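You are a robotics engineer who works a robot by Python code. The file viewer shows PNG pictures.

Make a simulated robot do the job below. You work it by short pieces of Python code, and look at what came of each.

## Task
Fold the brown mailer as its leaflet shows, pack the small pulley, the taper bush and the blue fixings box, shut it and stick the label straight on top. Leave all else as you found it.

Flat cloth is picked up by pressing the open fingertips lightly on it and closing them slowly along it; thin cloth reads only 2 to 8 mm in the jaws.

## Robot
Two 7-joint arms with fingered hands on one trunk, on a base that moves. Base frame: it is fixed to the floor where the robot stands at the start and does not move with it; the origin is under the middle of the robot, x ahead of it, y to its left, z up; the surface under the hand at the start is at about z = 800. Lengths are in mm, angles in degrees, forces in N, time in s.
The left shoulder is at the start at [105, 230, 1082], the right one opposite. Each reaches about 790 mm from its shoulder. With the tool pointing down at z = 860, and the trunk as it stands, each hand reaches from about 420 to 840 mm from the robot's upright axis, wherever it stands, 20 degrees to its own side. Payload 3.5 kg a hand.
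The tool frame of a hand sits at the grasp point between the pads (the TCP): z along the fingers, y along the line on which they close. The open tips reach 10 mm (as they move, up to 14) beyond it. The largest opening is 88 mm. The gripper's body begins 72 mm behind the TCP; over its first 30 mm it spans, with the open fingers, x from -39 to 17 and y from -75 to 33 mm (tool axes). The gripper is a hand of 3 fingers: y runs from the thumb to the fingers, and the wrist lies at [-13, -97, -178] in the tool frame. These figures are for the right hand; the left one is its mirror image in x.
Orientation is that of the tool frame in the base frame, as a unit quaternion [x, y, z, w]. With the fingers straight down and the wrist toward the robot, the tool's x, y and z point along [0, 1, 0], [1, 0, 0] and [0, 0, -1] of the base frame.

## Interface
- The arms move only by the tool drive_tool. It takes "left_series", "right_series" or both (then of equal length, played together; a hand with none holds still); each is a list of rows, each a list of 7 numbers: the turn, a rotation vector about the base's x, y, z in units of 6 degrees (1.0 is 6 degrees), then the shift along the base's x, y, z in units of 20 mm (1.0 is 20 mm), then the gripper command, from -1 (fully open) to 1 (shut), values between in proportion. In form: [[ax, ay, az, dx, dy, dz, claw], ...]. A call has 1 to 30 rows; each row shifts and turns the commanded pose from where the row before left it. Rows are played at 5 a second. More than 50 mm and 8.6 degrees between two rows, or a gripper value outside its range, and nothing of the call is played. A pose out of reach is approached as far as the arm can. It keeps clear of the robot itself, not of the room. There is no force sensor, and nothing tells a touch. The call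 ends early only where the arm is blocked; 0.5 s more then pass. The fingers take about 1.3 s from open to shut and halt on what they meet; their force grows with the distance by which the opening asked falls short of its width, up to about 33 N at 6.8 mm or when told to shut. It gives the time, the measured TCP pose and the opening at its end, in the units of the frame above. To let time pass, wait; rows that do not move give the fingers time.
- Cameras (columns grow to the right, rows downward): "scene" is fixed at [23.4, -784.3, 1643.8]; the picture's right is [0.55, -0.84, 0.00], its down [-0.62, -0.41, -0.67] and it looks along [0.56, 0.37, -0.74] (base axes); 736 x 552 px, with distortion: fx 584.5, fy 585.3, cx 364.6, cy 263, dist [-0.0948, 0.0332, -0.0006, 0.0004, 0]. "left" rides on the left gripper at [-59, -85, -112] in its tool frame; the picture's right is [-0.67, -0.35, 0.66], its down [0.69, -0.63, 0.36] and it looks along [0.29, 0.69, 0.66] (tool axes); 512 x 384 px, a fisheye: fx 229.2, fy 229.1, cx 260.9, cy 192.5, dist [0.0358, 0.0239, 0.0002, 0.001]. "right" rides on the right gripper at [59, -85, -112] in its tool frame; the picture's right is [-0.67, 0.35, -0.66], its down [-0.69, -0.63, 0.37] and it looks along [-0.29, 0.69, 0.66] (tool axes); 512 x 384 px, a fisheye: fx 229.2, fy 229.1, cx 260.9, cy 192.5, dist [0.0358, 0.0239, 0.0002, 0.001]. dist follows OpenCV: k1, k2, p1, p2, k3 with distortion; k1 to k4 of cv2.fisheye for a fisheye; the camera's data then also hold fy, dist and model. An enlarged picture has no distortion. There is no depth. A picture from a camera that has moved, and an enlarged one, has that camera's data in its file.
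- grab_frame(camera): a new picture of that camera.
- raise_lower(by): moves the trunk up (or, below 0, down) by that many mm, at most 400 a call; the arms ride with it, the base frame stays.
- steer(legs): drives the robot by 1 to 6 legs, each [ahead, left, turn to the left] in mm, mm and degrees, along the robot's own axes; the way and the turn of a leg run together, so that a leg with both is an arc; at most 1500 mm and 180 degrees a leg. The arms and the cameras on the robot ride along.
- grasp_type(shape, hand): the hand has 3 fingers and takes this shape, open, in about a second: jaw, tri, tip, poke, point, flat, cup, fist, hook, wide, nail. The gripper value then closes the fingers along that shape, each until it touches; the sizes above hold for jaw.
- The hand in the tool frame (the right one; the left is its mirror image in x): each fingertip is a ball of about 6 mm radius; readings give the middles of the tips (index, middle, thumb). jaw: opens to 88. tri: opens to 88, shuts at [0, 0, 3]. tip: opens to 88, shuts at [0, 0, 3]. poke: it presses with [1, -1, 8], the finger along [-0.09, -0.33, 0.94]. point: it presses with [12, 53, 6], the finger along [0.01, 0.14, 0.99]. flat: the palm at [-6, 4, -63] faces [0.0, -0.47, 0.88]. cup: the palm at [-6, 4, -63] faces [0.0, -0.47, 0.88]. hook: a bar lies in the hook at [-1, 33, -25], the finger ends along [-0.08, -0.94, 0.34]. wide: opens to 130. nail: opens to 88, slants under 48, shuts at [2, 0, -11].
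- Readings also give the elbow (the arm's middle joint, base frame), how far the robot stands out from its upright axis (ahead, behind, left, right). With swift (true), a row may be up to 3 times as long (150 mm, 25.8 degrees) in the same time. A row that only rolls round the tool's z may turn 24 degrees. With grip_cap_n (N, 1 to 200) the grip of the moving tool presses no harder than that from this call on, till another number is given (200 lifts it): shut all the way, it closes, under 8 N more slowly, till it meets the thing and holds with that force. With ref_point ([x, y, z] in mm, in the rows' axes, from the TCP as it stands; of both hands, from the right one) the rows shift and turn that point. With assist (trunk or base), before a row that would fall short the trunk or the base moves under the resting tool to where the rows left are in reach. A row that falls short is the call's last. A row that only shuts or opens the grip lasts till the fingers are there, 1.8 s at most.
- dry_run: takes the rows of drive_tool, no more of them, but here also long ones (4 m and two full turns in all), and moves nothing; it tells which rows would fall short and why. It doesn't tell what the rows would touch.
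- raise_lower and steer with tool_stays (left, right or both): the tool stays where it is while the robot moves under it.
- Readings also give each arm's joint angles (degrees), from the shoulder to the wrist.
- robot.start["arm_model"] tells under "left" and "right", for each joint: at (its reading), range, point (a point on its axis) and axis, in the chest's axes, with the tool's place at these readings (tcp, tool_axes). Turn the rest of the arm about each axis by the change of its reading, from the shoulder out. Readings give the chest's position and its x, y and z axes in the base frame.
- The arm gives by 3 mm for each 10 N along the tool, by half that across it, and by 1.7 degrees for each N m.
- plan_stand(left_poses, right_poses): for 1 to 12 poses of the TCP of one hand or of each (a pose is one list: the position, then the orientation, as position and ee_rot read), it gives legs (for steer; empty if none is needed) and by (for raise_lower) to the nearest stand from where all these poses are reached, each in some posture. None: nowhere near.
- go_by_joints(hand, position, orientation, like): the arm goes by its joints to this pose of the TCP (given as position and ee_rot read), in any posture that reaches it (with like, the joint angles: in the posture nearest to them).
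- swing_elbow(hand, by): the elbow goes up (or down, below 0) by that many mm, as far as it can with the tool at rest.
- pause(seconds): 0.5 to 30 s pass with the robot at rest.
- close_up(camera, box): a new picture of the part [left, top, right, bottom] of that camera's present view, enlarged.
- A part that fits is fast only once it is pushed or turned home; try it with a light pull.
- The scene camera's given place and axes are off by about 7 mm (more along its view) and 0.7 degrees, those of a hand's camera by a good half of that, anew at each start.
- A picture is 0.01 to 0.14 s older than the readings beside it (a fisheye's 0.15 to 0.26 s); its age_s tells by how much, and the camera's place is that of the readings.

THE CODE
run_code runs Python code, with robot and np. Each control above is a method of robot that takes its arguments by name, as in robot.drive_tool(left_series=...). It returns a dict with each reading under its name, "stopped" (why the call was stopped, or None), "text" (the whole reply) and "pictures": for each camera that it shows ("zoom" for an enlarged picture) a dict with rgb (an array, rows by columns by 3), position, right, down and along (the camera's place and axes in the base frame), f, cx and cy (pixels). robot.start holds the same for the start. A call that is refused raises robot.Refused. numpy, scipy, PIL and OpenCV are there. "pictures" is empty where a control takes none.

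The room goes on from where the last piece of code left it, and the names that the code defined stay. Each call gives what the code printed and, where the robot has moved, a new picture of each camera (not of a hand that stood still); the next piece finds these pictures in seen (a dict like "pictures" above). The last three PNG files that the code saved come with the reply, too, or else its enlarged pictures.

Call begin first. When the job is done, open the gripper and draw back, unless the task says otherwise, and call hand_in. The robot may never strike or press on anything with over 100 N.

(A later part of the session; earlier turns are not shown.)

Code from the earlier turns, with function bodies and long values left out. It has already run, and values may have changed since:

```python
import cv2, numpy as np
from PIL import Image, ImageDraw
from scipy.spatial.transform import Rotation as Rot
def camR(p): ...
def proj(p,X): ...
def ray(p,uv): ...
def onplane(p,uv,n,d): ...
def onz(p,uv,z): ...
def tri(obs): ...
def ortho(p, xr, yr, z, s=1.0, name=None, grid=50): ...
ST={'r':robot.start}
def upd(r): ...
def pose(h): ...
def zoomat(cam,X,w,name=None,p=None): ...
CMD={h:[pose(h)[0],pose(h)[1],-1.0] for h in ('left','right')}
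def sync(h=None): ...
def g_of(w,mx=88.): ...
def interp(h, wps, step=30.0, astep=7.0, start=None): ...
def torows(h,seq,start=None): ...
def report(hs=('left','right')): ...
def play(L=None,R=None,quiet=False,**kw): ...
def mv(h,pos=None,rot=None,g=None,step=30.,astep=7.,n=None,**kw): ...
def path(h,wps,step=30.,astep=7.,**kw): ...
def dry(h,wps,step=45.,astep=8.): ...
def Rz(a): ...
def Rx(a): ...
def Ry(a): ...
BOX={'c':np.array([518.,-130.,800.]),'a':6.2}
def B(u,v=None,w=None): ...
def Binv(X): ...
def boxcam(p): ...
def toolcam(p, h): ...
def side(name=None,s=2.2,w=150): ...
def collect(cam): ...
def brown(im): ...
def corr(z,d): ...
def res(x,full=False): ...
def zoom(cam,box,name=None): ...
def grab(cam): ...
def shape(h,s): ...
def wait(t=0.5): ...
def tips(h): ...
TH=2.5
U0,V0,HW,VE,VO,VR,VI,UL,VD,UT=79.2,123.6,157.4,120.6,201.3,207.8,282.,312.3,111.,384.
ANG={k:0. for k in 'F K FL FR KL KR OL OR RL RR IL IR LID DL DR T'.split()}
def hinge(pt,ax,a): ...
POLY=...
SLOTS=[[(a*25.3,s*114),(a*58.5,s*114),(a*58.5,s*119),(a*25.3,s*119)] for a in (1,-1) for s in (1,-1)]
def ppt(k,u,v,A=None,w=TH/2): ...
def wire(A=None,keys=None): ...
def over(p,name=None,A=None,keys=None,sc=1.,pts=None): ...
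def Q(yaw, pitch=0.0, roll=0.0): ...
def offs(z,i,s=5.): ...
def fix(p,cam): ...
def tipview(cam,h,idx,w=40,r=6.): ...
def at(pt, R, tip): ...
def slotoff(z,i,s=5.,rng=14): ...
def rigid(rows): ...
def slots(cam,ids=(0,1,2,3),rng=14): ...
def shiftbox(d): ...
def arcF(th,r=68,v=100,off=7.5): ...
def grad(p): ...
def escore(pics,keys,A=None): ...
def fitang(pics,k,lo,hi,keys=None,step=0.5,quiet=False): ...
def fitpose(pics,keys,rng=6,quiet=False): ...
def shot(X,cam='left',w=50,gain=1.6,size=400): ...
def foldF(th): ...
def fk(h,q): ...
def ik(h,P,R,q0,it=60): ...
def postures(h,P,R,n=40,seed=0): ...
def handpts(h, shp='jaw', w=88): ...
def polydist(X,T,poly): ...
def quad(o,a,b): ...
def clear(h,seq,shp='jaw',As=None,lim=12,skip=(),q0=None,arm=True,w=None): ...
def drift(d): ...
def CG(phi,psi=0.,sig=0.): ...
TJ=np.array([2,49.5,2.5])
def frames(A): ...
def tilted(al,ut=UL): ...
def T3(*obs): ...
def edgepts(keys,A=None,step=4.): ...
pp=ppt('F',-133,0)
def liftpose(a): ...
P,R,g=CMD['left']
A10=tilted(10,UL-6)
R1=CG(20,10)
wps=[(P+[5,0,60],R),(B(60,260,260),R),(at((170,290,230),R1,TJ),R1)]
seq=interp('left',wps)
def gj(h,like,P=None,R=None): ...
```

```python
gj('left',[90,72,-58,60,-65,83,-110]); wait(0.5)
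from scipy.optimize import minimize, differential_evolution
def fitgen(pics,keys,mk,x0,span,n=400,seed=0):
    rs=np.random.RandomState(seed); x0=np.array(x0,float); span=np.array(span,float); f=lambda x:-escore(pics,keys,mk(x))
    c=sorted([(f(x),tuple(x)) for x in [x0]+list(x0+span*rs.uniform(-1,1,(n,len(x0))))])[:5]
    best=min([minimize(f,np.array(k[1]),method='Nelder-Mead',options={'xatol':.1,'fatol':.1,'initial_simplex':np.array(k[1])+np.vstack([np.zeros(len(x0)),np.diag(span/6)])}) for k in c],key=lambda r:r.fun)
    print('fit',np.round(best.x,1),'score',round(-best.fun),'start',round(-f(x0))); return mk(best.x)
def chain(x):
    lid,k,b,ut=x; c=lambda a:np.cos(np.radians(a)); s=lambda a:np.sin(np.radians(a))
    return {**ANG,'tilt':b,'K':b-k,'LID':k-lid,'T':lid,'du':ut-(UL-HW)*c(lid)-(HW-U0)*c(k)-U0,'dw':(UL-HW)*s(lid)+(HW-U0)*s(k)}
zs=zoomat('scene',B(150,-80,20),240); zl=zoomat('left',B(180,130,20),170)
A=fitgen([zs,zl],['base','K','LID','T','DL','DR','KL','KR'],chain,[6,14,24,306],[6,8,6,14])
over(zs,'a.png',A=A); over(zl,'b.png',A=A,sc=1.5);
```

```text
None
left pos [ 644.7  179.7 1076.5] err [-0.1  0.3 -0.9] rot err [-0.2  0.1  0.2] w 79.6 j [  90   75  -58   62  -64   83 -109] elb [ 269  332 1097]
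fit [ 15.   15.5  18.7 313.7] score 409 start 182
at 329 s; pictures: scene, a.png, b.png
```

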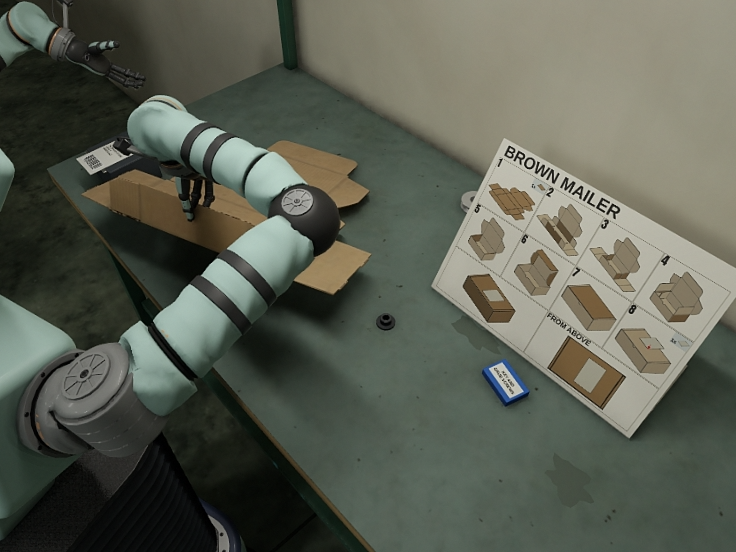

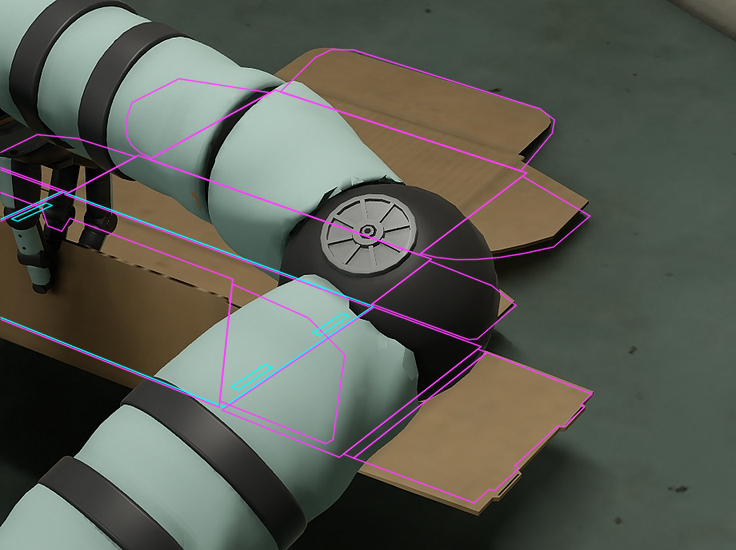

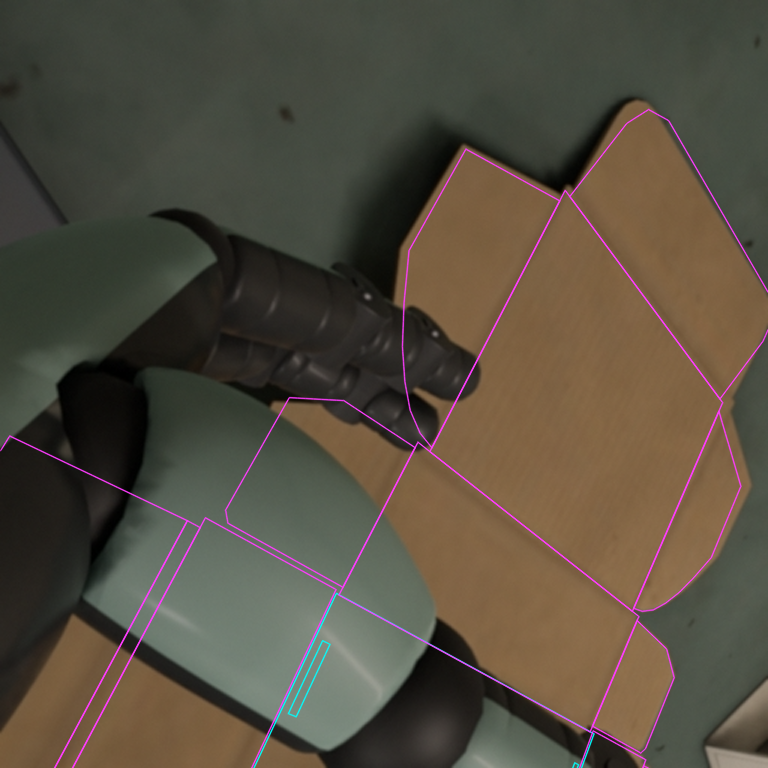

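```python
def chain(x):
    t,d,ue=x; lid=t+d*.4; k=lid+d; b=k+d; c=lambda a:np.cos(np.radians(a)); s=lambda a:np.sin(np.radians(a))
    return {**ANG,'tilt':b,'K':b-k,'LID':k-lid,'T':lid-t,'du':ue-(UT-UL)*c(t)-(UL-HW)*c(lid)-(HW-U0)*c(k)-U0,'dw':(UT-UL)*s(t)+(UL-HW)*s(lid)+(HW-U0)*s(k)}
A=fitgen([zs,zl],['base','K','LID','T','DL','DR','KL','KR'],chain,[10,2,378],[4,3,10],n=250)
print({k:round(v,1) for k,v in A.items() if v}); print(ppt('DL',195,160,A),ppt('DL',212,132,A),ppt('DL',224,178,A),ppt('F',-133,0,A),Binv(pose('right')[0]))
over(zs,'a.png',A=A); over(zl,'b.png',A=A,sc=1.5);
for phi,psi,sig in ((20,10,0),(15,10,0),(15,0,0),(15,10,8)):
    R1=CG(phi,psi,sig); dz=R1.apply([0,0,1]); dz=Rz(-BOX['a']).apply(dz); dz[2]=0; tgt=np.array([207,133,15.])
    wps=[(at(tgt-dz*65+[0,0,90],R1,TJ),R1),(at(tgt-dz*65,R1,TJ),R1),(at(tgt,R1,TJ),R1)]
    seq=interp('left',wps,step=15); clear('left',seq,As=[A]*len(seq),lim=25)
```

```text
fit [ 10.    2.2 386.3] score 468 start 237
{'F': 95.5, 'K': np.float64(2.2), 'LID': np.float64(2.2), 'T': np.float64(0.9), 'tilt': np.float64(15.4), 'du': np.float64(8.3), 'dw': np.float64(59.4)}
[200.87 160.    35.8 ] [217.56 132.    32.59] [229.35 178.    30.33] [-45.81   0.   152.87] [-45.27   1.03 155.6 ]
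left 22 rows; ik err 0.3 q [  77   49  -60   58  -63   53 -105] | palm/dispside -9.6@16, palm/disptop -9.5@16, middle/table -2.6@16, flange/disptop -1.2@16, flange/label -0.2@16, flange/dispside 0.2@18, middletip/table 0.2@21, wrist/disptop 3.3@16, wrist/label 3.3@16, index/DL 4.1@21, wrist/dispside 4.6@20, indextip/DL 7.9@21, thumb/disptop 9.0@16, thumb/dispside 9.6@16, index/table 9.7@16, indextip/table 10.5@21, palm/label 15.1@16, middletip/DL 15.7@21, palm/KL 17.1@21, middle/DL 19.8@21, indextip/LID 20.8@21, forearm/disptop 21.0@16, forearm/label 21.0@16, camera/disptop 22.8@16, palm/table 22.8@21, forearm/dispside 23.1@21, middletip/LID 23.4@21, camera/label 23.8@16, camera/dispside 24.2@18
left 22 rows; ik err 0.3 q [  79   47  -61   54  -64   59 -104] | palm/disptop -5.6@16, palm/dispside -4.7@16, middle/table -1.6@16, middletip/table 0.9@21, flange/disptop 3.8@18, index/DL 3.8@21, flange/dispside 5.4@18, flange/label 6.8@16, indextip/DL 8.4@21, wrist/disptop 9.4@20, wrist/label 9.4@17, index/table 9.4@16, indextip/table 9.9@16, wrist/dispside 10.8@20, thumb/disptop 14.7@16, thumb/dispside 15.2@16, middletip/DL 15.2@21, middle/DL 19.3@21, palm/KL 19.5@21, palm/label 20.5@16, indextip/LID 21.1@21, middletip/LID 23.0@21
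left 22 rows; ik err 0.5 q [  85   40  -64   34  -66   78 -124] | index/DL -0.4@21, middle/table 0.2@16, middletip/table 1.5@16, indextip/DL 7.4@20, indextip/table 10.0@21, index/table 10.2@21, flange/disptop 12.3@16, middletip/DL 15.3@19, wrist/disptop 16.2@16, middle/DL 16.6@21, palm/disptop 16.9@16, indextip/LID 20.0@21, flange/dispside 20.4@19, wrist/dispside 21.8@21, wrist/label 22.2@16, palm/dispside 22.5@17, middletip/LID 23.9@21
left 22 rows; ik err 0.4 q [ 83  49 -66  58 -72  57 -92] | index/DL -0.6@21, middle/table 2.2@21, palm/disptop 2.9@16, middletip/table 3.0@21, palm/dispside 4.4@16, indextip/DL 6.7@21, indextip/table 10.0@16, index/table 11.5@16, middletip/DL 15.3@21, middle/DL 16.7@21, palm/KL 16.8@21, flange/disptop 20.3@17, indextip/LID 21.0@21, flange/dispside 21.5@17, thumb/disptop 22.8@16, middletip/LID 23.1@21, thumb/dispside 23.9@16, middle/KL 24.0@21, flange/label 24.1@16
at 329 s; pictures: a.png, b.png
```

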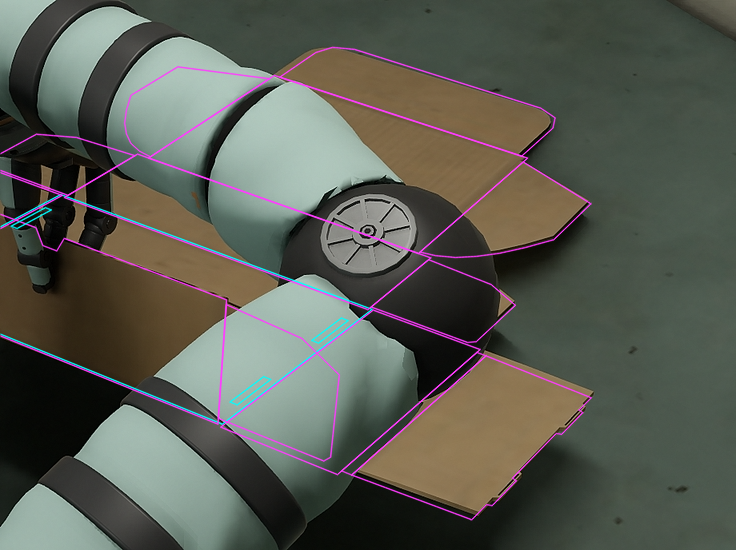

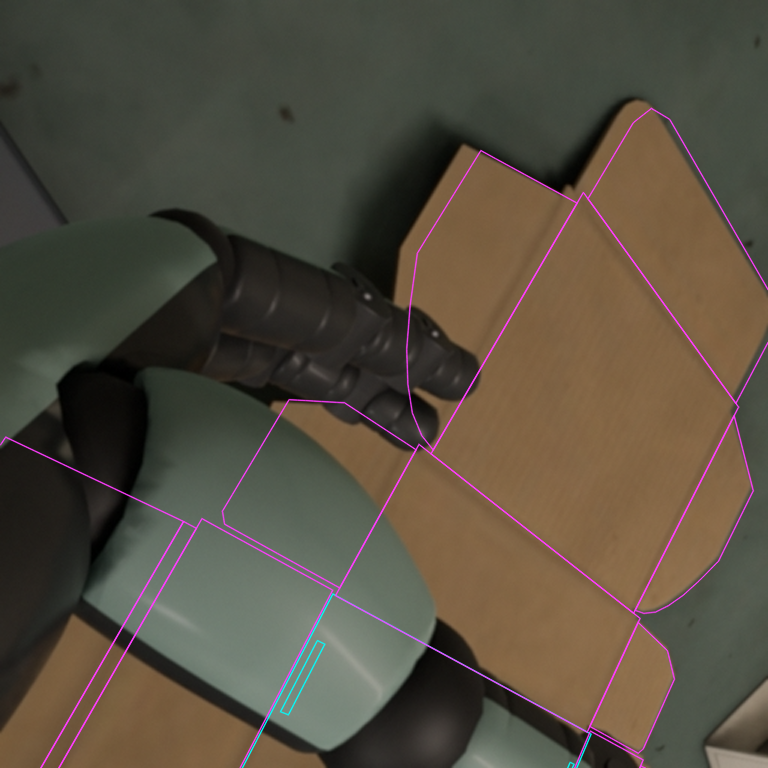

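```python
P,R,g=CMD['right']; LIFT10=(P.copy(),R)
def about(P,R,pt,ax,a):
    Rr=Rot.from_rotvec(np.radians(a)*Rz(BOX['a']).apply(np.array(ax,float))); c=B(np.array(pt,float)); return c+Rr.apply(P-c),Rr*R
path('right',[about(P,R,(386,0,0),(0,1,0),a) for a in (1.5,3,4.5,6)])
A=chain([16,2.2,386.3]); print(ppt('DL',195,160,A))
R1=CG(18,5,4); dz=Rz(-BOX['a']).apply(R1.apply([0,0,1])); dz[2]=0; tgt=np.array([212,135,31.])
wps=[(at(tgt-dz*55+[0,0,70],R1,TJ),R1),(at(tgt-dz*55,R1,TJ),R1),(at(tgt,R1,TJ),R1)]
seq=interp('left',wps,step=15); clear('left',seq,As=[A]*len(seq),lim=25)
path('left',wps[:1],step=25); wait(0.5)
pl=grab('left'); over(pl,'a.png',A=A,sc=1.6); over(zoomat('scene',B(170,160,50),170),'b.png',A=A,pts=B(tgt));
```

```text
right pos [ 490.9 -125.6 1000.3] err [-1.3  3.8 -0. ] rot err [-0.1 -0.   0.1] w 0.0 j [ 116   43  -71   92  137 -117  113] elb [ 410 -419 1160]
[205.59 160.    54.99]
left 21 rows; ik err 0.4 q [  83   47  -64   51  -68   64 -107] | index/DL 2.1@20, indextip/DL 8.3@20, middle/table 17.1@20, middletip/table 17.9@20, middletip/DL 18.0@20, palm/disptop 19.3@16, middle/DL 19.8@20, palm/dispside 20.1@16, palm/KL 21.6@20, indextip/LID 22.7@20
left pos [693.5  78.1 949.4] err [ 0.5 -1.5  0.2] rot err [-0.2  0.3 -0.2] w 79.6 j [  87   57  -62   55  -69   73 -108] elb [ 328  273 1047]
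at 337 s; pictures: scene, right, left, a.png, b.png
```

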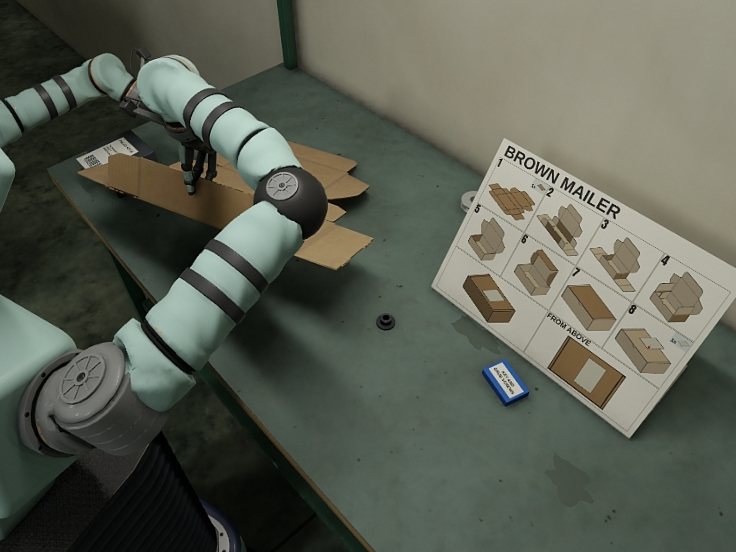

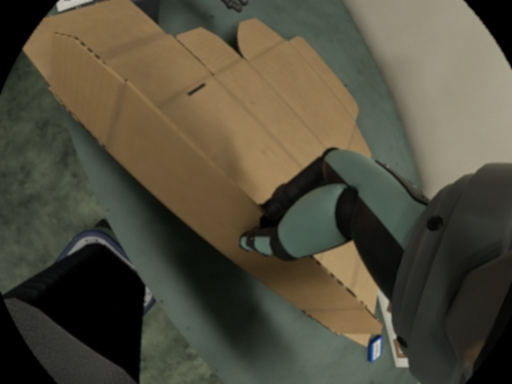

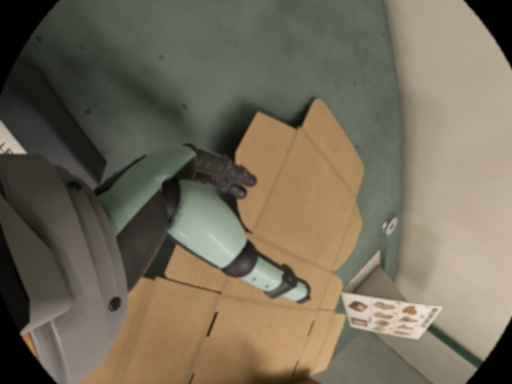

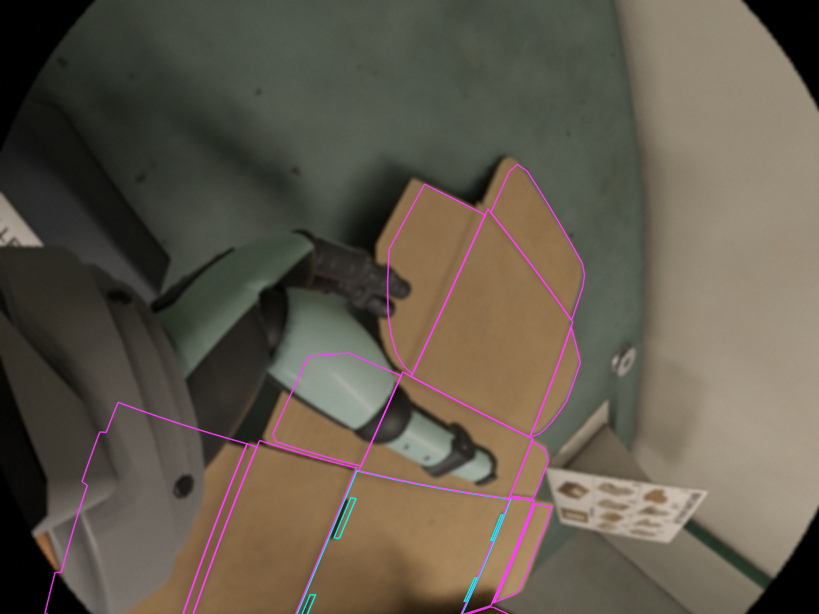

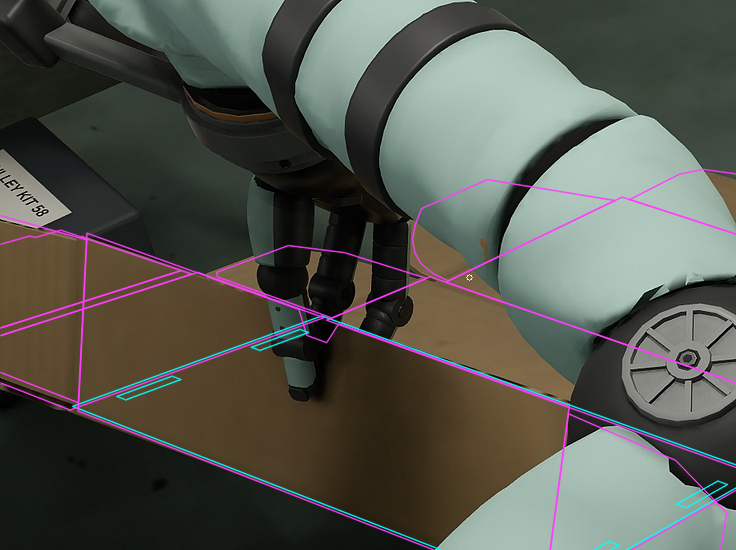

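```python
tgt=np.array([212,141,29.])
wps=[(at(tgt-dz*57+[0,0,70],R1,TJ),R1),(at(tgt-dz*57,R1,TJ),R1)]
path('left',wps,step=15); wait(0.4); Image.fromarray(grab('left')['rgb']).save('a.png')
path('left',[(at(tgt,R1,TJ),R1)],step=10); wait(0.4); print(Binv(tips('left')))
```

```text
left pos [690.8  84.2 875.6] err [-1.2 -3.3 -1.6] rot err [-0.3  0.2 -0.3] w 79.6 j [  80   53  -61   52  -67   70 -114] elb [ 328  270 1005]
Traceback (most recent call last):
  File "code49", line 3, in <module>
    path('left',wps,step=15); wait(0.4); Image.fromarray(grab('left')['rgb']).save('a.png')
                              ~~~~^^^^^
Refused: 0.4 is not a number from 0.5 to 30
at 340 s; pictures: scene, left
```

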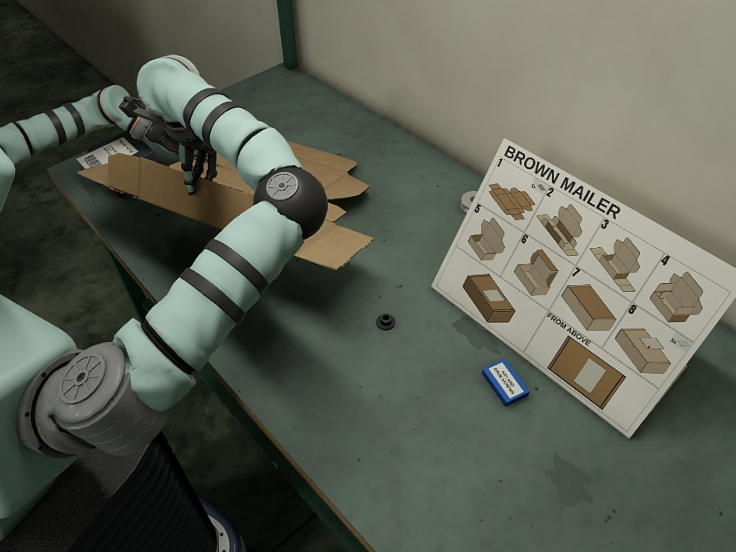

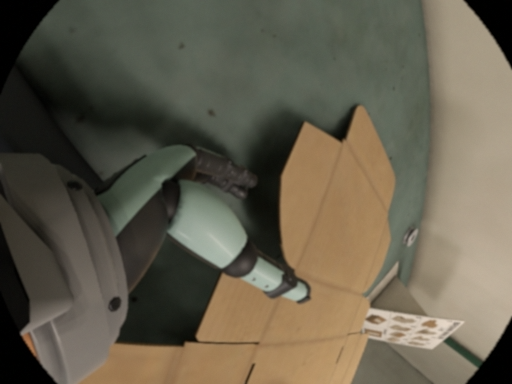

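```python
path('left',[(at(tgt,R1,TJ),R1)],step=10); wait(0.5); print(Binv(tips('left'))); Image.fromarray(grab('left')['rgb']).save('a.png')
P,R=LIFT10
wps=[about(P,R,(386,0,0),(0,1,0),a) for a in (4.5,3,1.5,0)]+[liftpose(a) for a in np.arange(9.25,0.5,-.75)]+[(B(pp+[0,0,2]),Q(0,-4),1.)]
Ls=interp('left',[(at(tgt-[0,0,7],R1,TJ),R1,None,8)])
play(R=interp('right',wps),L=Ls); wait(0.5)
```

```text
left pos [702.   29.2 878. ] err [-1.3 -2.5  0.8] rot err [-0.2  0.3 -0. ] w 79.6 j [  82   48  -62   53  -69   64 -107] elb [ 340  247 1006]
[[216.05 139.95  32.1 ]
 [203.49 138.43  27.31]
 [181.52 133.07 125.09]]
left pos [704.6  30.7 870.5] err [ 1.3 -1.   0.3] rot err [-0.2  0.3 -0.2] w 79.5 j [  82   47  -62   51  -69   64 -108] elb [ 342  246 1004]
right pos [ 444.6 -131.9  857. ] err [-0.7  2.  -0.2] rot err [-0.2  0.3 -0.2] w 0.0 j [ 102   42  -80  125   93 -111  141] elb [ 420 -430 1086]
at 350 s; pictures: scene, right, left, a.png
```

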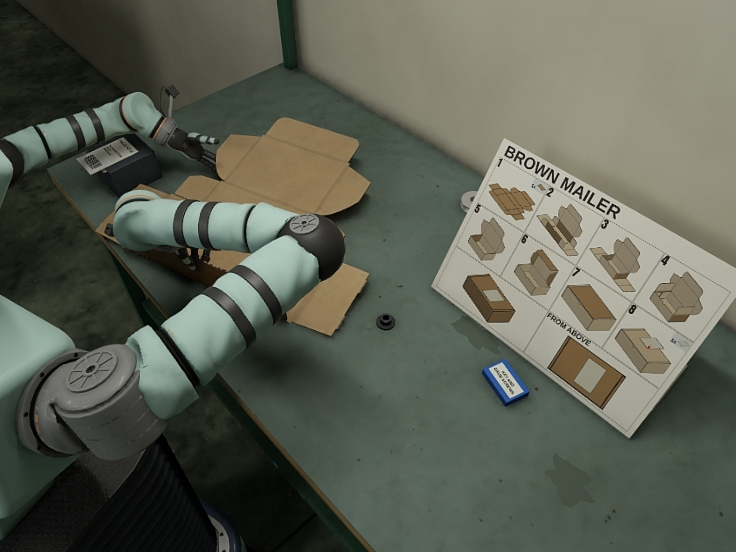

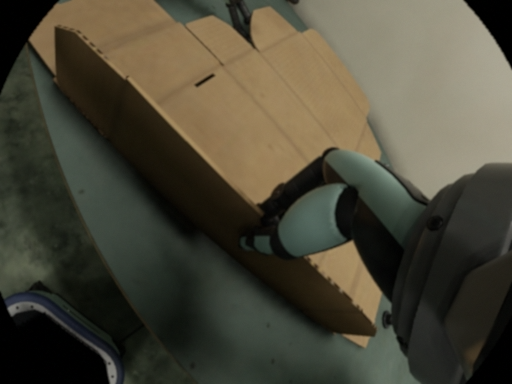

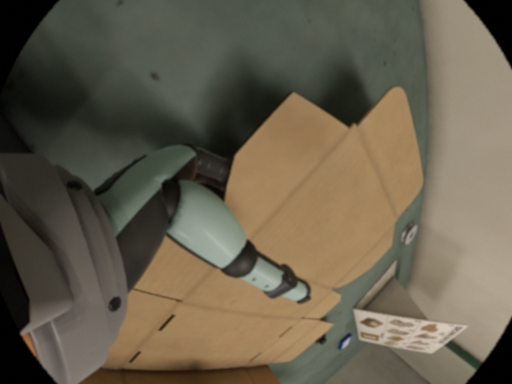

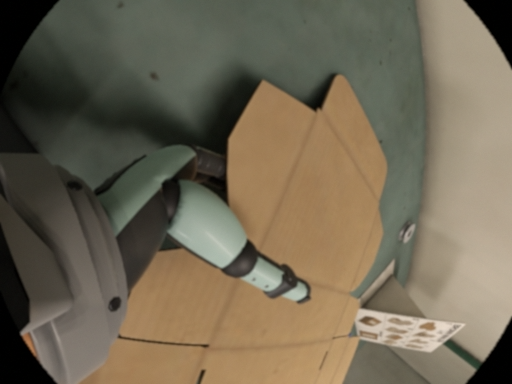

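```python
mv('right',g=g_of(36),n=1,grip_cap_n=200,quiet=True)
wps=[(B(pp+[0,0,60]),Q(0,-4)),(B(-10,10,100),Q(45),g_of(68)),(B(-5,15,45),Q(45))]
seq=interp('right',wps,step=20); clear('right',seq); play(R=seq); wait(0.5)
Image.fromarray(grab('right')['rgb']).save('a.png')
mv('right',B(-5,15,6.5),step=6); wait(0.5)
zs=zoomat('scene',B(100,20,20),300); pr=grab('right'); pl=grab('left')
fitpose([pr,pl,zs],['slots','IL','IR','OL','OR'],rng=9)
A=fitgen([zs,pl,pr],['K','LID','T','DL','DR','KL','KR'],lambda x:{**ANG,'K':x[0],'LID':x[1],'DL':x[2]},[14,0,8],[8,6,8],n=200)
over(zs,'b.png',A=A); over(pl,'c.png',A=A,sc=1.5);
```

```text
right 13 rows; ik err 0.5 q [ 80  45 -60 110  80 -79  59] | 
right pos [ 513.4 -113.2  844.1] err [ 0.8 -0.9 -1.3] rot err [ 0.   0.1 -0.1] w 69.1 j [ 82  45 -61 111  80 -78  60] elb [ 401 -479 1001]
right pos [ 514.3 -111.2  811. ] err [1.7 1.1 4.1] rot err [ 0.1 -0.4 -0.2] w 68.4 j [ 78  43 -62 109  74 -75  58] elb [ 396 -478  975]
box moved [ 4.55  1.74 -0.41] score 420.8 {'c': array([ 523.32, -124.64,  800.4 ]), 'a': np.float64(5.065544074787736)}
fit [12.2  3.6 11.9] score 806 start 702
at 362 s; pictures: scene, right, a.png, b.png, c.png
```

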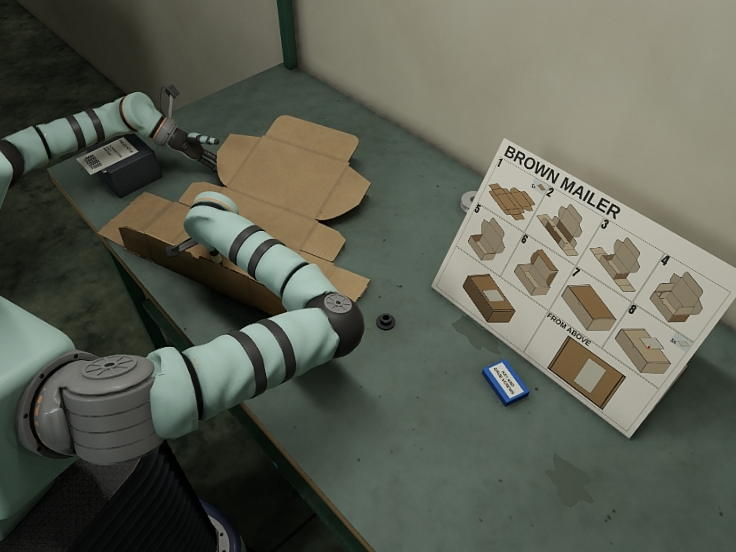

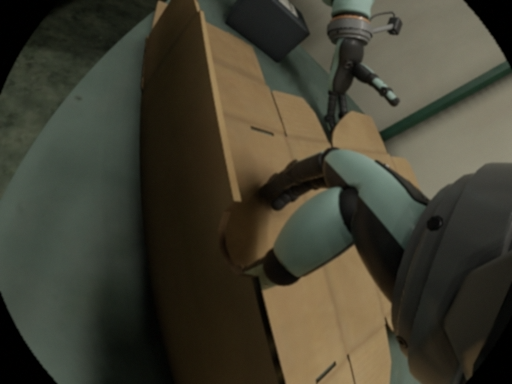

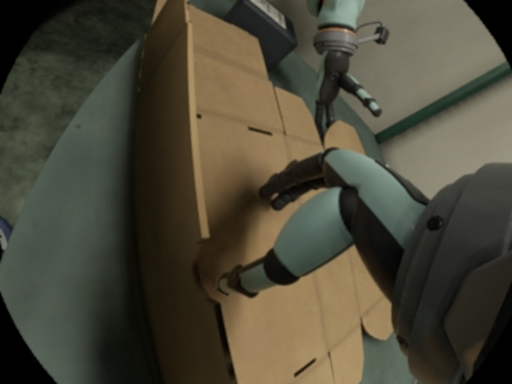

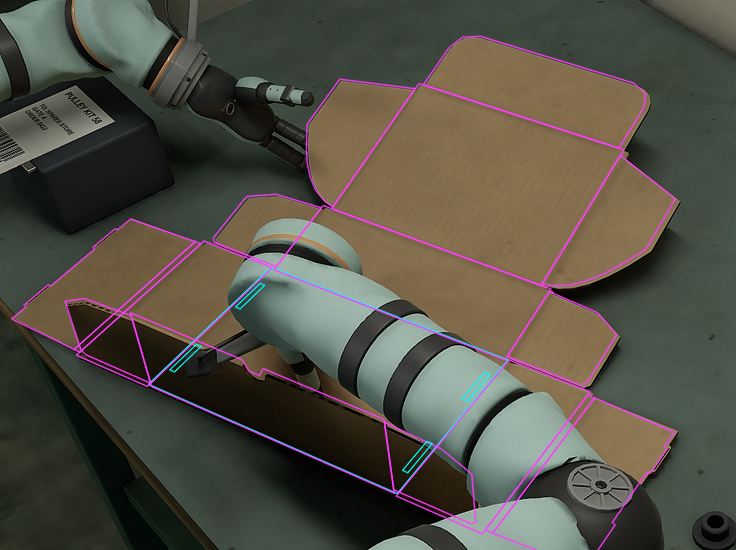

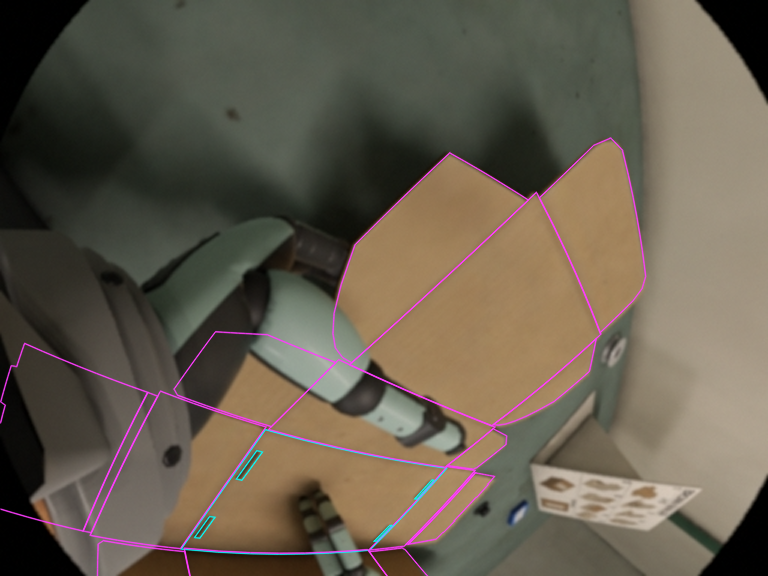

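```python
ANG.update(A)
P,R,g=CMD['left']; Xc=ppt('DL',208,168,w=0); Tc=R.inv().apply(B(Xc)-P); print(Xc,Tc)
rc=np.hypot(Xc[0]-U0,Xc[2]-1.25); a0=np.degrees(np.arctan2(Xc[2]-1.25,Xc[0]-U0)); print(rc,a0)
def kpose(a,dv=0.,dr=0.):
    f=np.clip((a-a0)/25,0,1); R=CG(18+0.66*(a-a0),5+5*f,4-6*f); r=rc+dr-3*f
    return (at([U0+r*np.cos(np.radians(a)),Xc[1]-9*f+dv,1.25+r*np.sin(np.radians(a))],R,Tc),R,-1.)
def kang(a):
    f=np.clip((a-a0)/25,0,1); return {**ANG,'K':a-7-7*f,'LID':3.6+5*f,'DL':12+13*f}
al=np.arange(a0+4,116,4); seq=[kpose(a) for a in al]
clear('left',seq,As=[kang(a) for a in al],lim=15); clear('right',[tuple(CMD['right'])]*len(al),As=[kang(a) for a in al],lim=25)
print(dry('left',seq))
play(L=[kpose(a) for a in al if a<76]); wait(0.5)
def lookK(guess,names=('a.png','b.png'),span=(10,8,12),rng=4):
    zs=zoomat('scene',B(60,20,110),330); pr=grab('right'); pl=grab('left')
    fitpose([pr,pl,zs],['slots','IL','IR','OL','OR','F','FL','FR'],rng=rng)
    ANG.update(fitgen([zs,pl,pr],['K','LID','T','DL','DR','KL','KR'],lambda x:{**ANG,'K':x[0],'LID':x[1],'DL':x[2]},guess,span,n=200))
    over(zs,names[0]); over(pl,names[1],sc=1.5)
lookK([60,9,25])
```

```text
[201.41 167.03  41.81] [ -1.79  31.03 -24.95]
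128.770042251248 18.361600290881697
left 24 rows; ik err 0.4 q [  27   51  -20  114  -69   18 -143] | middletip/DL -7.4@15, indextip/DL -4.2@6, middle/DL -1.2@23, index/DL 0.6@6, middletip/LID 10.6@6, indextip/LID 13.5@18
right 24 rows; ik err 0.1 q [ 77  43 -63 108  74 -74  57] | middletip/base -5.2@23, indextip/base -4.5@23, thumbtip/base -4.2@0, middletip/table -3.8@23, indextip/table -3.1@23, thumbtip/table -2.8@0, index/base 8.3@23, middle/base 8.3@23, index/table 9.7@23, middle/table 9.7@23, thumb/base 13.5@23, thumb/table 14.9@23
every row is in reach
left fingertips at the last pose, as now bent (base frame): [[550.0, 8.0, 922.0], [556.0, 7.0, 908.0], [459.0, 5.0, 931.0]]
left pos [599.   18.4 944.5] err [-0.5  1.5  1.5] rot err [-0.1 -0.  -0. ] w 79.2 j [  56   65  -42  101  -68   21 -106] elb [240 337 965]
box moved [-1.38  1.3  -0.34] score 622.8 {'c': array([ 521.84, -123.46,  800.4 ]), 'a': np.float64(4.723516926574626)}
fit [66.7  9.7 11.5] score 635 start 210
at 369 s; pictures: scene, right, left, a.png, b.png
```

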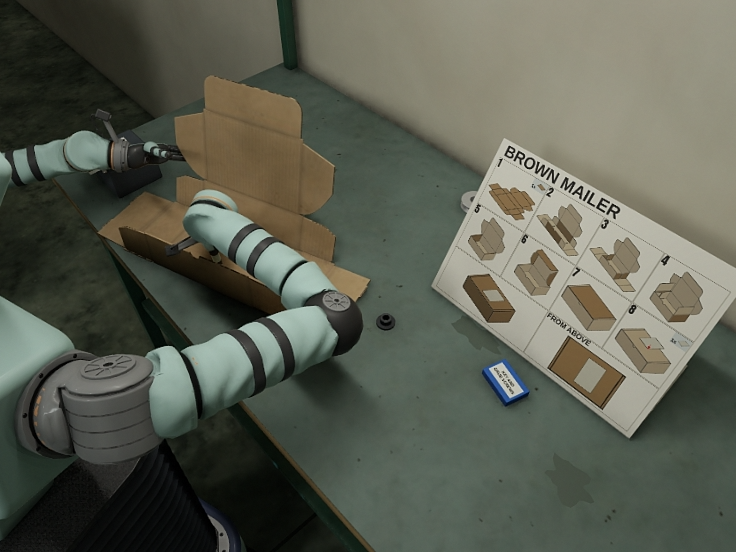

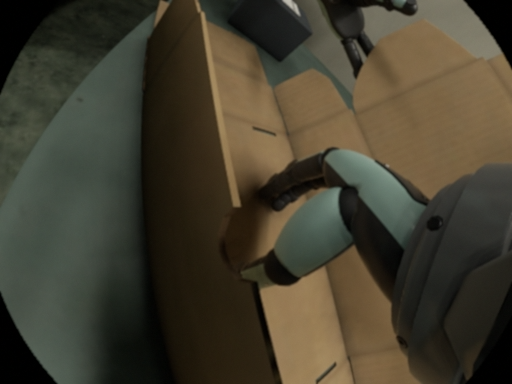

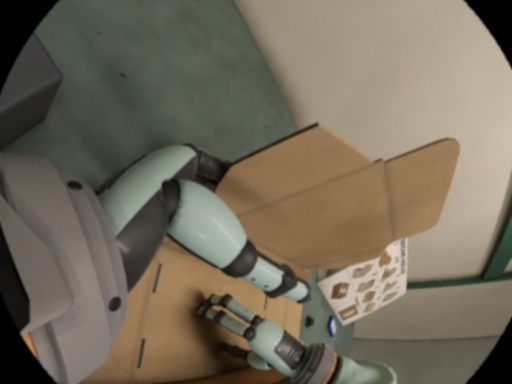

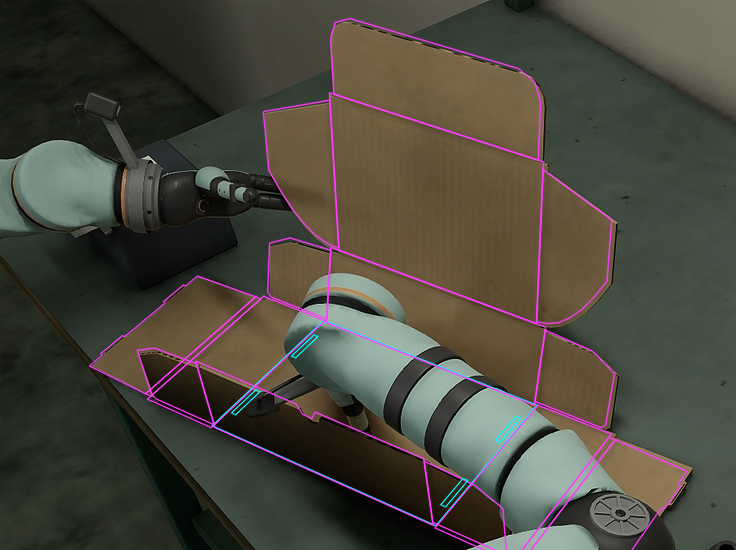

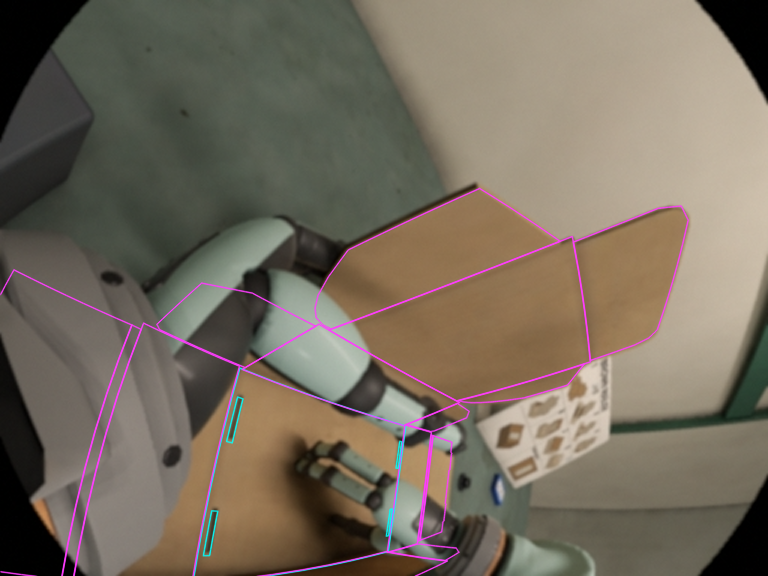

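```python
play(L=[kpose(a) for a in np.arange(78,107,4)]); wait(0.5)
lookK([98,10,12])
for K in (105,110,115,120):
    clear('right',[tuple(CMD['right'])],As=[{**ANG,'K':K,'LID':13}],lim=30,skip=('base','table'))
for pos,R in (((-20,-20,7),Q(45,10)),((-25,-10,7),Q(60,10)),((-25,-40,7),Q(60,15)),((-35,-140,7),Q(85,0))):
    clear('right',[(B(np.array(pos,float)),R,g_of(40))],As=[{**ANG,'K':120,'LID':13}],lim=30,skip=('base','table'))
```

```text
left pos [524.4  12.1 933.6] err [-0.5  0.6  1. ] rot err [ 0.2 -0.2 -0. ] w 79.7 j [  33   58  -24  114  -70   15 -131] elb [172 331 892]
box moved [ 0.34 -1.61  0.35] score 716.4 {'c': array([ 522.31, -125.04,  800.4 ]), 'a': np.float64(5.078491849358737)}
fit [99.7  6.8  9.6] score 567 start 496
right 1 rows; ik err 0.1 q [ 77  43 -63 109  74 -74  57] | forearm/LID 15.2@0, forearm/T 15.2@0, wrist/LID 17.3@0, wrist/T 17.8@0, middle/K 25.6@0, palm/LID 26.2@0, flange/F 26.4@0, forearm/DR 26.9@0, thumb/F 28.9@0, middle/LID 29.7@0
right 1 rows; ik err 0.1 q [ 77  43 -63 109  74 -74  57] | forearm/T -5.1@0, forearm/LID -5.0@0, wrist/T -2.5@0, wrist/LID -2.4@0, forearm/DR 8.3@0, flange/LID 16.1@0, palm/LID 17.4@0, wrist/DR 19.2@0, middle/K 21.0@0, middle/LID 21.3@0, flange/F 26.4@0, palm/K 26.5@0, thumb/F 28.9@0
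right 1 rows; ik err 0.1 q [ 77  43 -63 109  74 -74  57] | forearm/T -25.5@0, forearm/LID -25.2@0, wrist/T -22.9@0, wrist/LID -22.6@0, forearm/DR -8.7@0, flange/LID 1.0@0, wrist/DR 8.4@0, palm/LID 8.5@0, middle/LID 12.9@0, middle/K 16.2@0, palm/K 20.7@0, index/LID 21.8@0, camera/LID 25.0@0, flange/F 26.4@0, thumb/F 28.9@0, middletip/K 29.6@0
right 1 rows; ik err 0.1 q [ 77  43 -63 109  74 -74  57] | forearm/T -46.0@0, forearm/LID -43.3@0, wrist/T -43.1@0, wrist/LID -40.3@0, forearm/DR -20.6@0, flange/LID -14.2@0, palm/LID -0.3@0, wrist/DR 4.1@0, middle/LID 4.4@0, camera/LID 9.8@0, middle/K 10.0@0, index/LID 12.7@0, palm/K 15.9@0, thumb/LID 23.3@0, index/K 23.4@0, middletip/K 26.3@0, flange/F 26.4@0, flange/T 27.2@0, thumb/F 28.9@0
right 1 rows; ik err 0.4 q [ 67  52 -58 119  61 -64  56] | forearm/T -7.1@0, forearm/LID -6.7@0, wrist/LID -4.3@0, wrist/T -4.3@0, forearm/DR -4.2@0, wrist/DR -1.5@0, flange/F 7.0@0, thumb/F 11.4@0, flange/LID 12.1@0, palm/LID 12.7@0, palm/F 13.4@0, middle/LID 16.3@0, wrist/F 20.6@0, flange/DR 23.3@0, index/LID 24.6@0, middle/K 25.8@0, thumbtip/F 26.3@0, flange/FR 28.0@0, wrist/FR 28.0@0
right 1 rows; ik err 0.5 q [ 68  52 -58 114  74 -55  31] | forearm/DR -24.7@0, wrist/DR -22.1@0, forearm/LID -21.2@0, wrist/LID -18.4@0, forearm/T -17.7@0, wrist/T -14.7@0, flange/LID 3.7@0, flange/F 10.1@0, thumb/F 13.2@0, palm/LID 16.1@0, palm/F 16.3@0, flange/DR 16.9@0, wrist/F 20.3@0, middle/LID 21.0@0, wrist/FR 26.6@0, camera/LID 27.7@0, thumbtip/F 28.2@0, camera/F 29.4@0
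right 1 rows; ik err 0.1 q [ 63  59 -56 117  74 -45  23] | forearm/DR -8.9@0, wrist/DR -6.2@0, flange/F 2.0@0, wrist/LID 3.1@0, flange/FR 5.2@0, palm/F 9.6@0, thumb/F 9.9@0, flange/DR 11.8@0, flange/LID 12.1@0, wrist/F 13.9@0, wrist/FR 14.8@0, wrist/T 16.0@0, palm/LID 18.3@0, forearm/LID 18.9@0, palm/FR 21.6@0, camera/F 22.2@0, middle/LID 22.7@0, forearm/T 23.8@0, camera/FR 25.4@0, thumbtip/F 28.1@0
right 1 rows; ik err 0.0 q [ 66  67 -54 106 121 -68 -22] | flange/DR -13.4@0, wrist/DR -8.4@0, thumbtip/OR -4.7@0, middletip/OR 1.7@0, indextip/OR 2.7@0, palm/DR 5.0@0, camera/DR 10.6@0, thumb/OR 12.5@0, index/OR 14.2@0, middle/OR 16.0@0, palm/F 19.2@0, forearm/DR 19.4@0, thumb/FR 19.6@0, palm/FR 19.7@0, index/F 23.4@0, index/FR 24.3@0, palm/LID 26.5@0, thumbtip/RR 26.7@0, thumb/RR 28.4@0
at 375 s; pictures: scene, left, a.png, b.png
```

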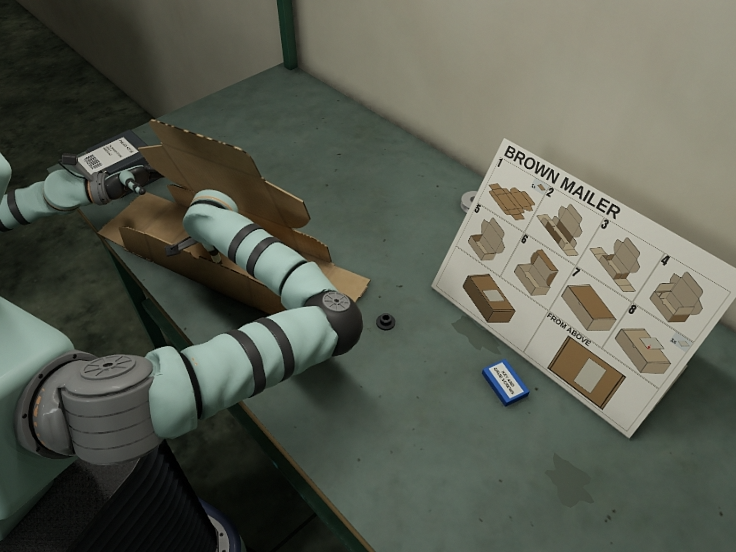

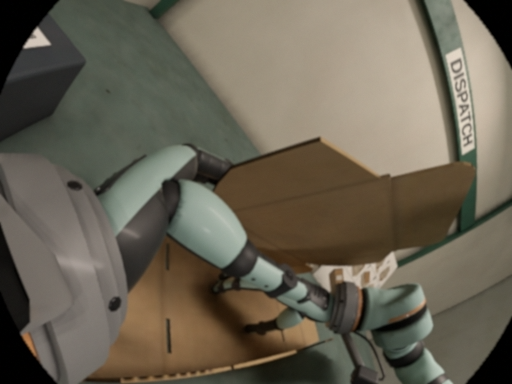

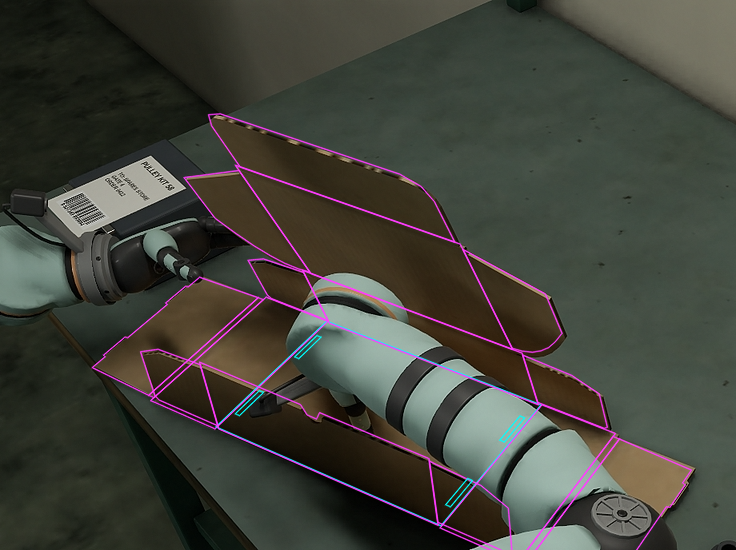

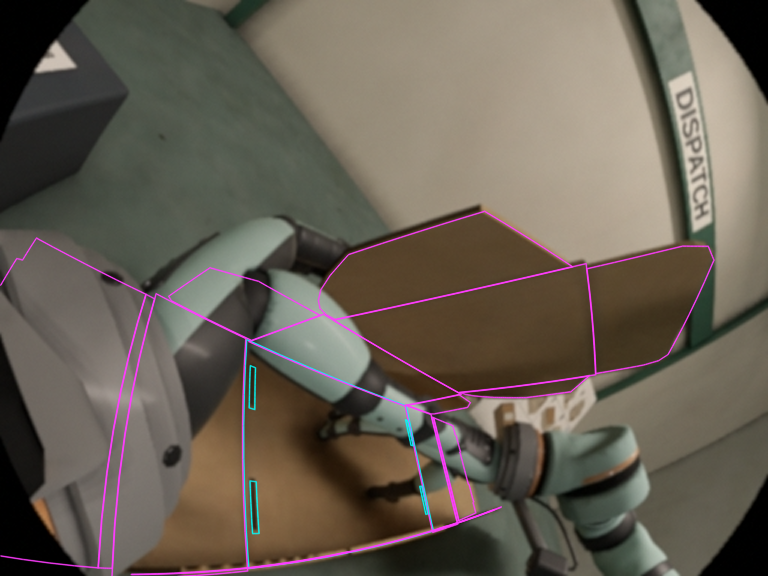

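```python
def minclear(h,P,R,A,w,skip=('base',),shp='jaw'):
    X=[];rad=[]
    for n,a,b,r in handpts(h,shp,w):
        k=max(2,int(np.linalg.norm(b-a)/max(5,r*.6))+1); X.append(np.linspace(P+R.apply(a),P+R.apply(b),k)); rad+=[r]*k
    Xb=Binv(np.vstack(X)); T=frames(A); return min((polydist(Xb,T[k],POLY[k])-np.array(rad)).min() for k in POLY if k not in skip)
At={**ANG,'K':119,'LID':10}; rs=np.random.RandomState(0); res_=[]
for i in range(1500):
    u,yaw,roll=rs.uniform(-45,10),rs.uniform(15,90),rs.uniform(-25,25)
    R=Q(yaw,2,roll); res_.append((minclear('right',B(u,0,11),R,At,45,skip=('base','OL','OR')),u,yaw,roll))
res_.sort(reverse=True); print(np.round(res_[:8],1))
```

```text
[[ 12.2  -2.6  41.7 -24.1]
 [ 11.6 -11.2  17.8 -24.3]
 [ 11.5  -2.7  47.  -24.3]
 [ 11.5 -11.2  17.5 -24.2]
 [ 11.4 -12.3  20.4 -21.9]
 [ 11.2  -9.4  29.  -23.1]
 [ 11.   -6.6  52.8 -23.7]
 [ 10.5 -10.9  35.3 -20.1]]
at 375 s; pictures: none, as the robot has not moved
```

```python
P,R,g=CMD['right']; HOLD0=(P.copy(),R)
piv=P+R.apply([2.5,0,6]); ax=R.apply([0,1,0])
def rolled(a):
    Rr=Rot.from_rotvec(np.radians(a)*ax); return (piv+Rr.apply(P-piv)+[0,0,-a/22*1.0],Rr*R,g)
seq=[rolled(a) for a in (-4,-8,-12,-16,-20,-22)]
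clear('right',seq[-1:],As=[At],lim=30,skip=('base','table'))
al=[110,114,118,121,123]; clear('left',[kpose(a) for a in al],As=[{**ANG,'K':a-6.5} for a in al],lim=20)
play(R=seq); wait(0.5)
play(L=[kpose(a) for a in al[:3]]); wait(0.5); lookK([111,8,10],span=(5,5,6))
```

```text
right 1 rows; ik err 0.0 q [ 83  38 -71 114  62 -94  70] | forearm/T 9.1@0, thumb/F 9.5@0, palm/F 10.6@0, wrist/LID 11.0@0, wrist/T 11.4@0, flange/F 13.2@0, forearm/LID 16.2@0, palm/LID 19.3@0, middle/K 21.2@0, middle/LID 23.0@0, flange/LID 23.7@0, thumbtip/F 26.8@0, forearm/DR 27.0@0, middletip/K 29.6@0
left 5 rows; ik err 0.3 q [  21   44  -15  115  -69   23 -156] | middletip/DL -2.1@4, middle/DL 1.7@4, index/DL 1.8@4, indextip/DL 5.7@4, middletip/LID 9.7@4, indextip/LID 15.2@4
right pos [ 509.  -110.1  813. ] err [-1.7  0.7  4.6] rot err [ 0.9 -0.5  0.7] w 65.8 j [ 82  38 -70 114  62 -94  70] elb [ 410 -442  979]
left pos [498.5   6.9 921.3] err [-0.7 -0.8  2.8] rot err [0.1 0.1 0.2] w 80.1 j [  24   49  -18  116  -70   19 -147] elb [139 312 845]
box moved [ 1.27 -0.19  0.05] score 587.1 {'c': array([ 523.59, -125.11,  800.4 ]), 'a': np.float64(5.132044786651754)}
fit [115.3   2.2   9.5] score 636 start 549
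at 382 s; pictures: scene, right, left, a.png, b.png
```

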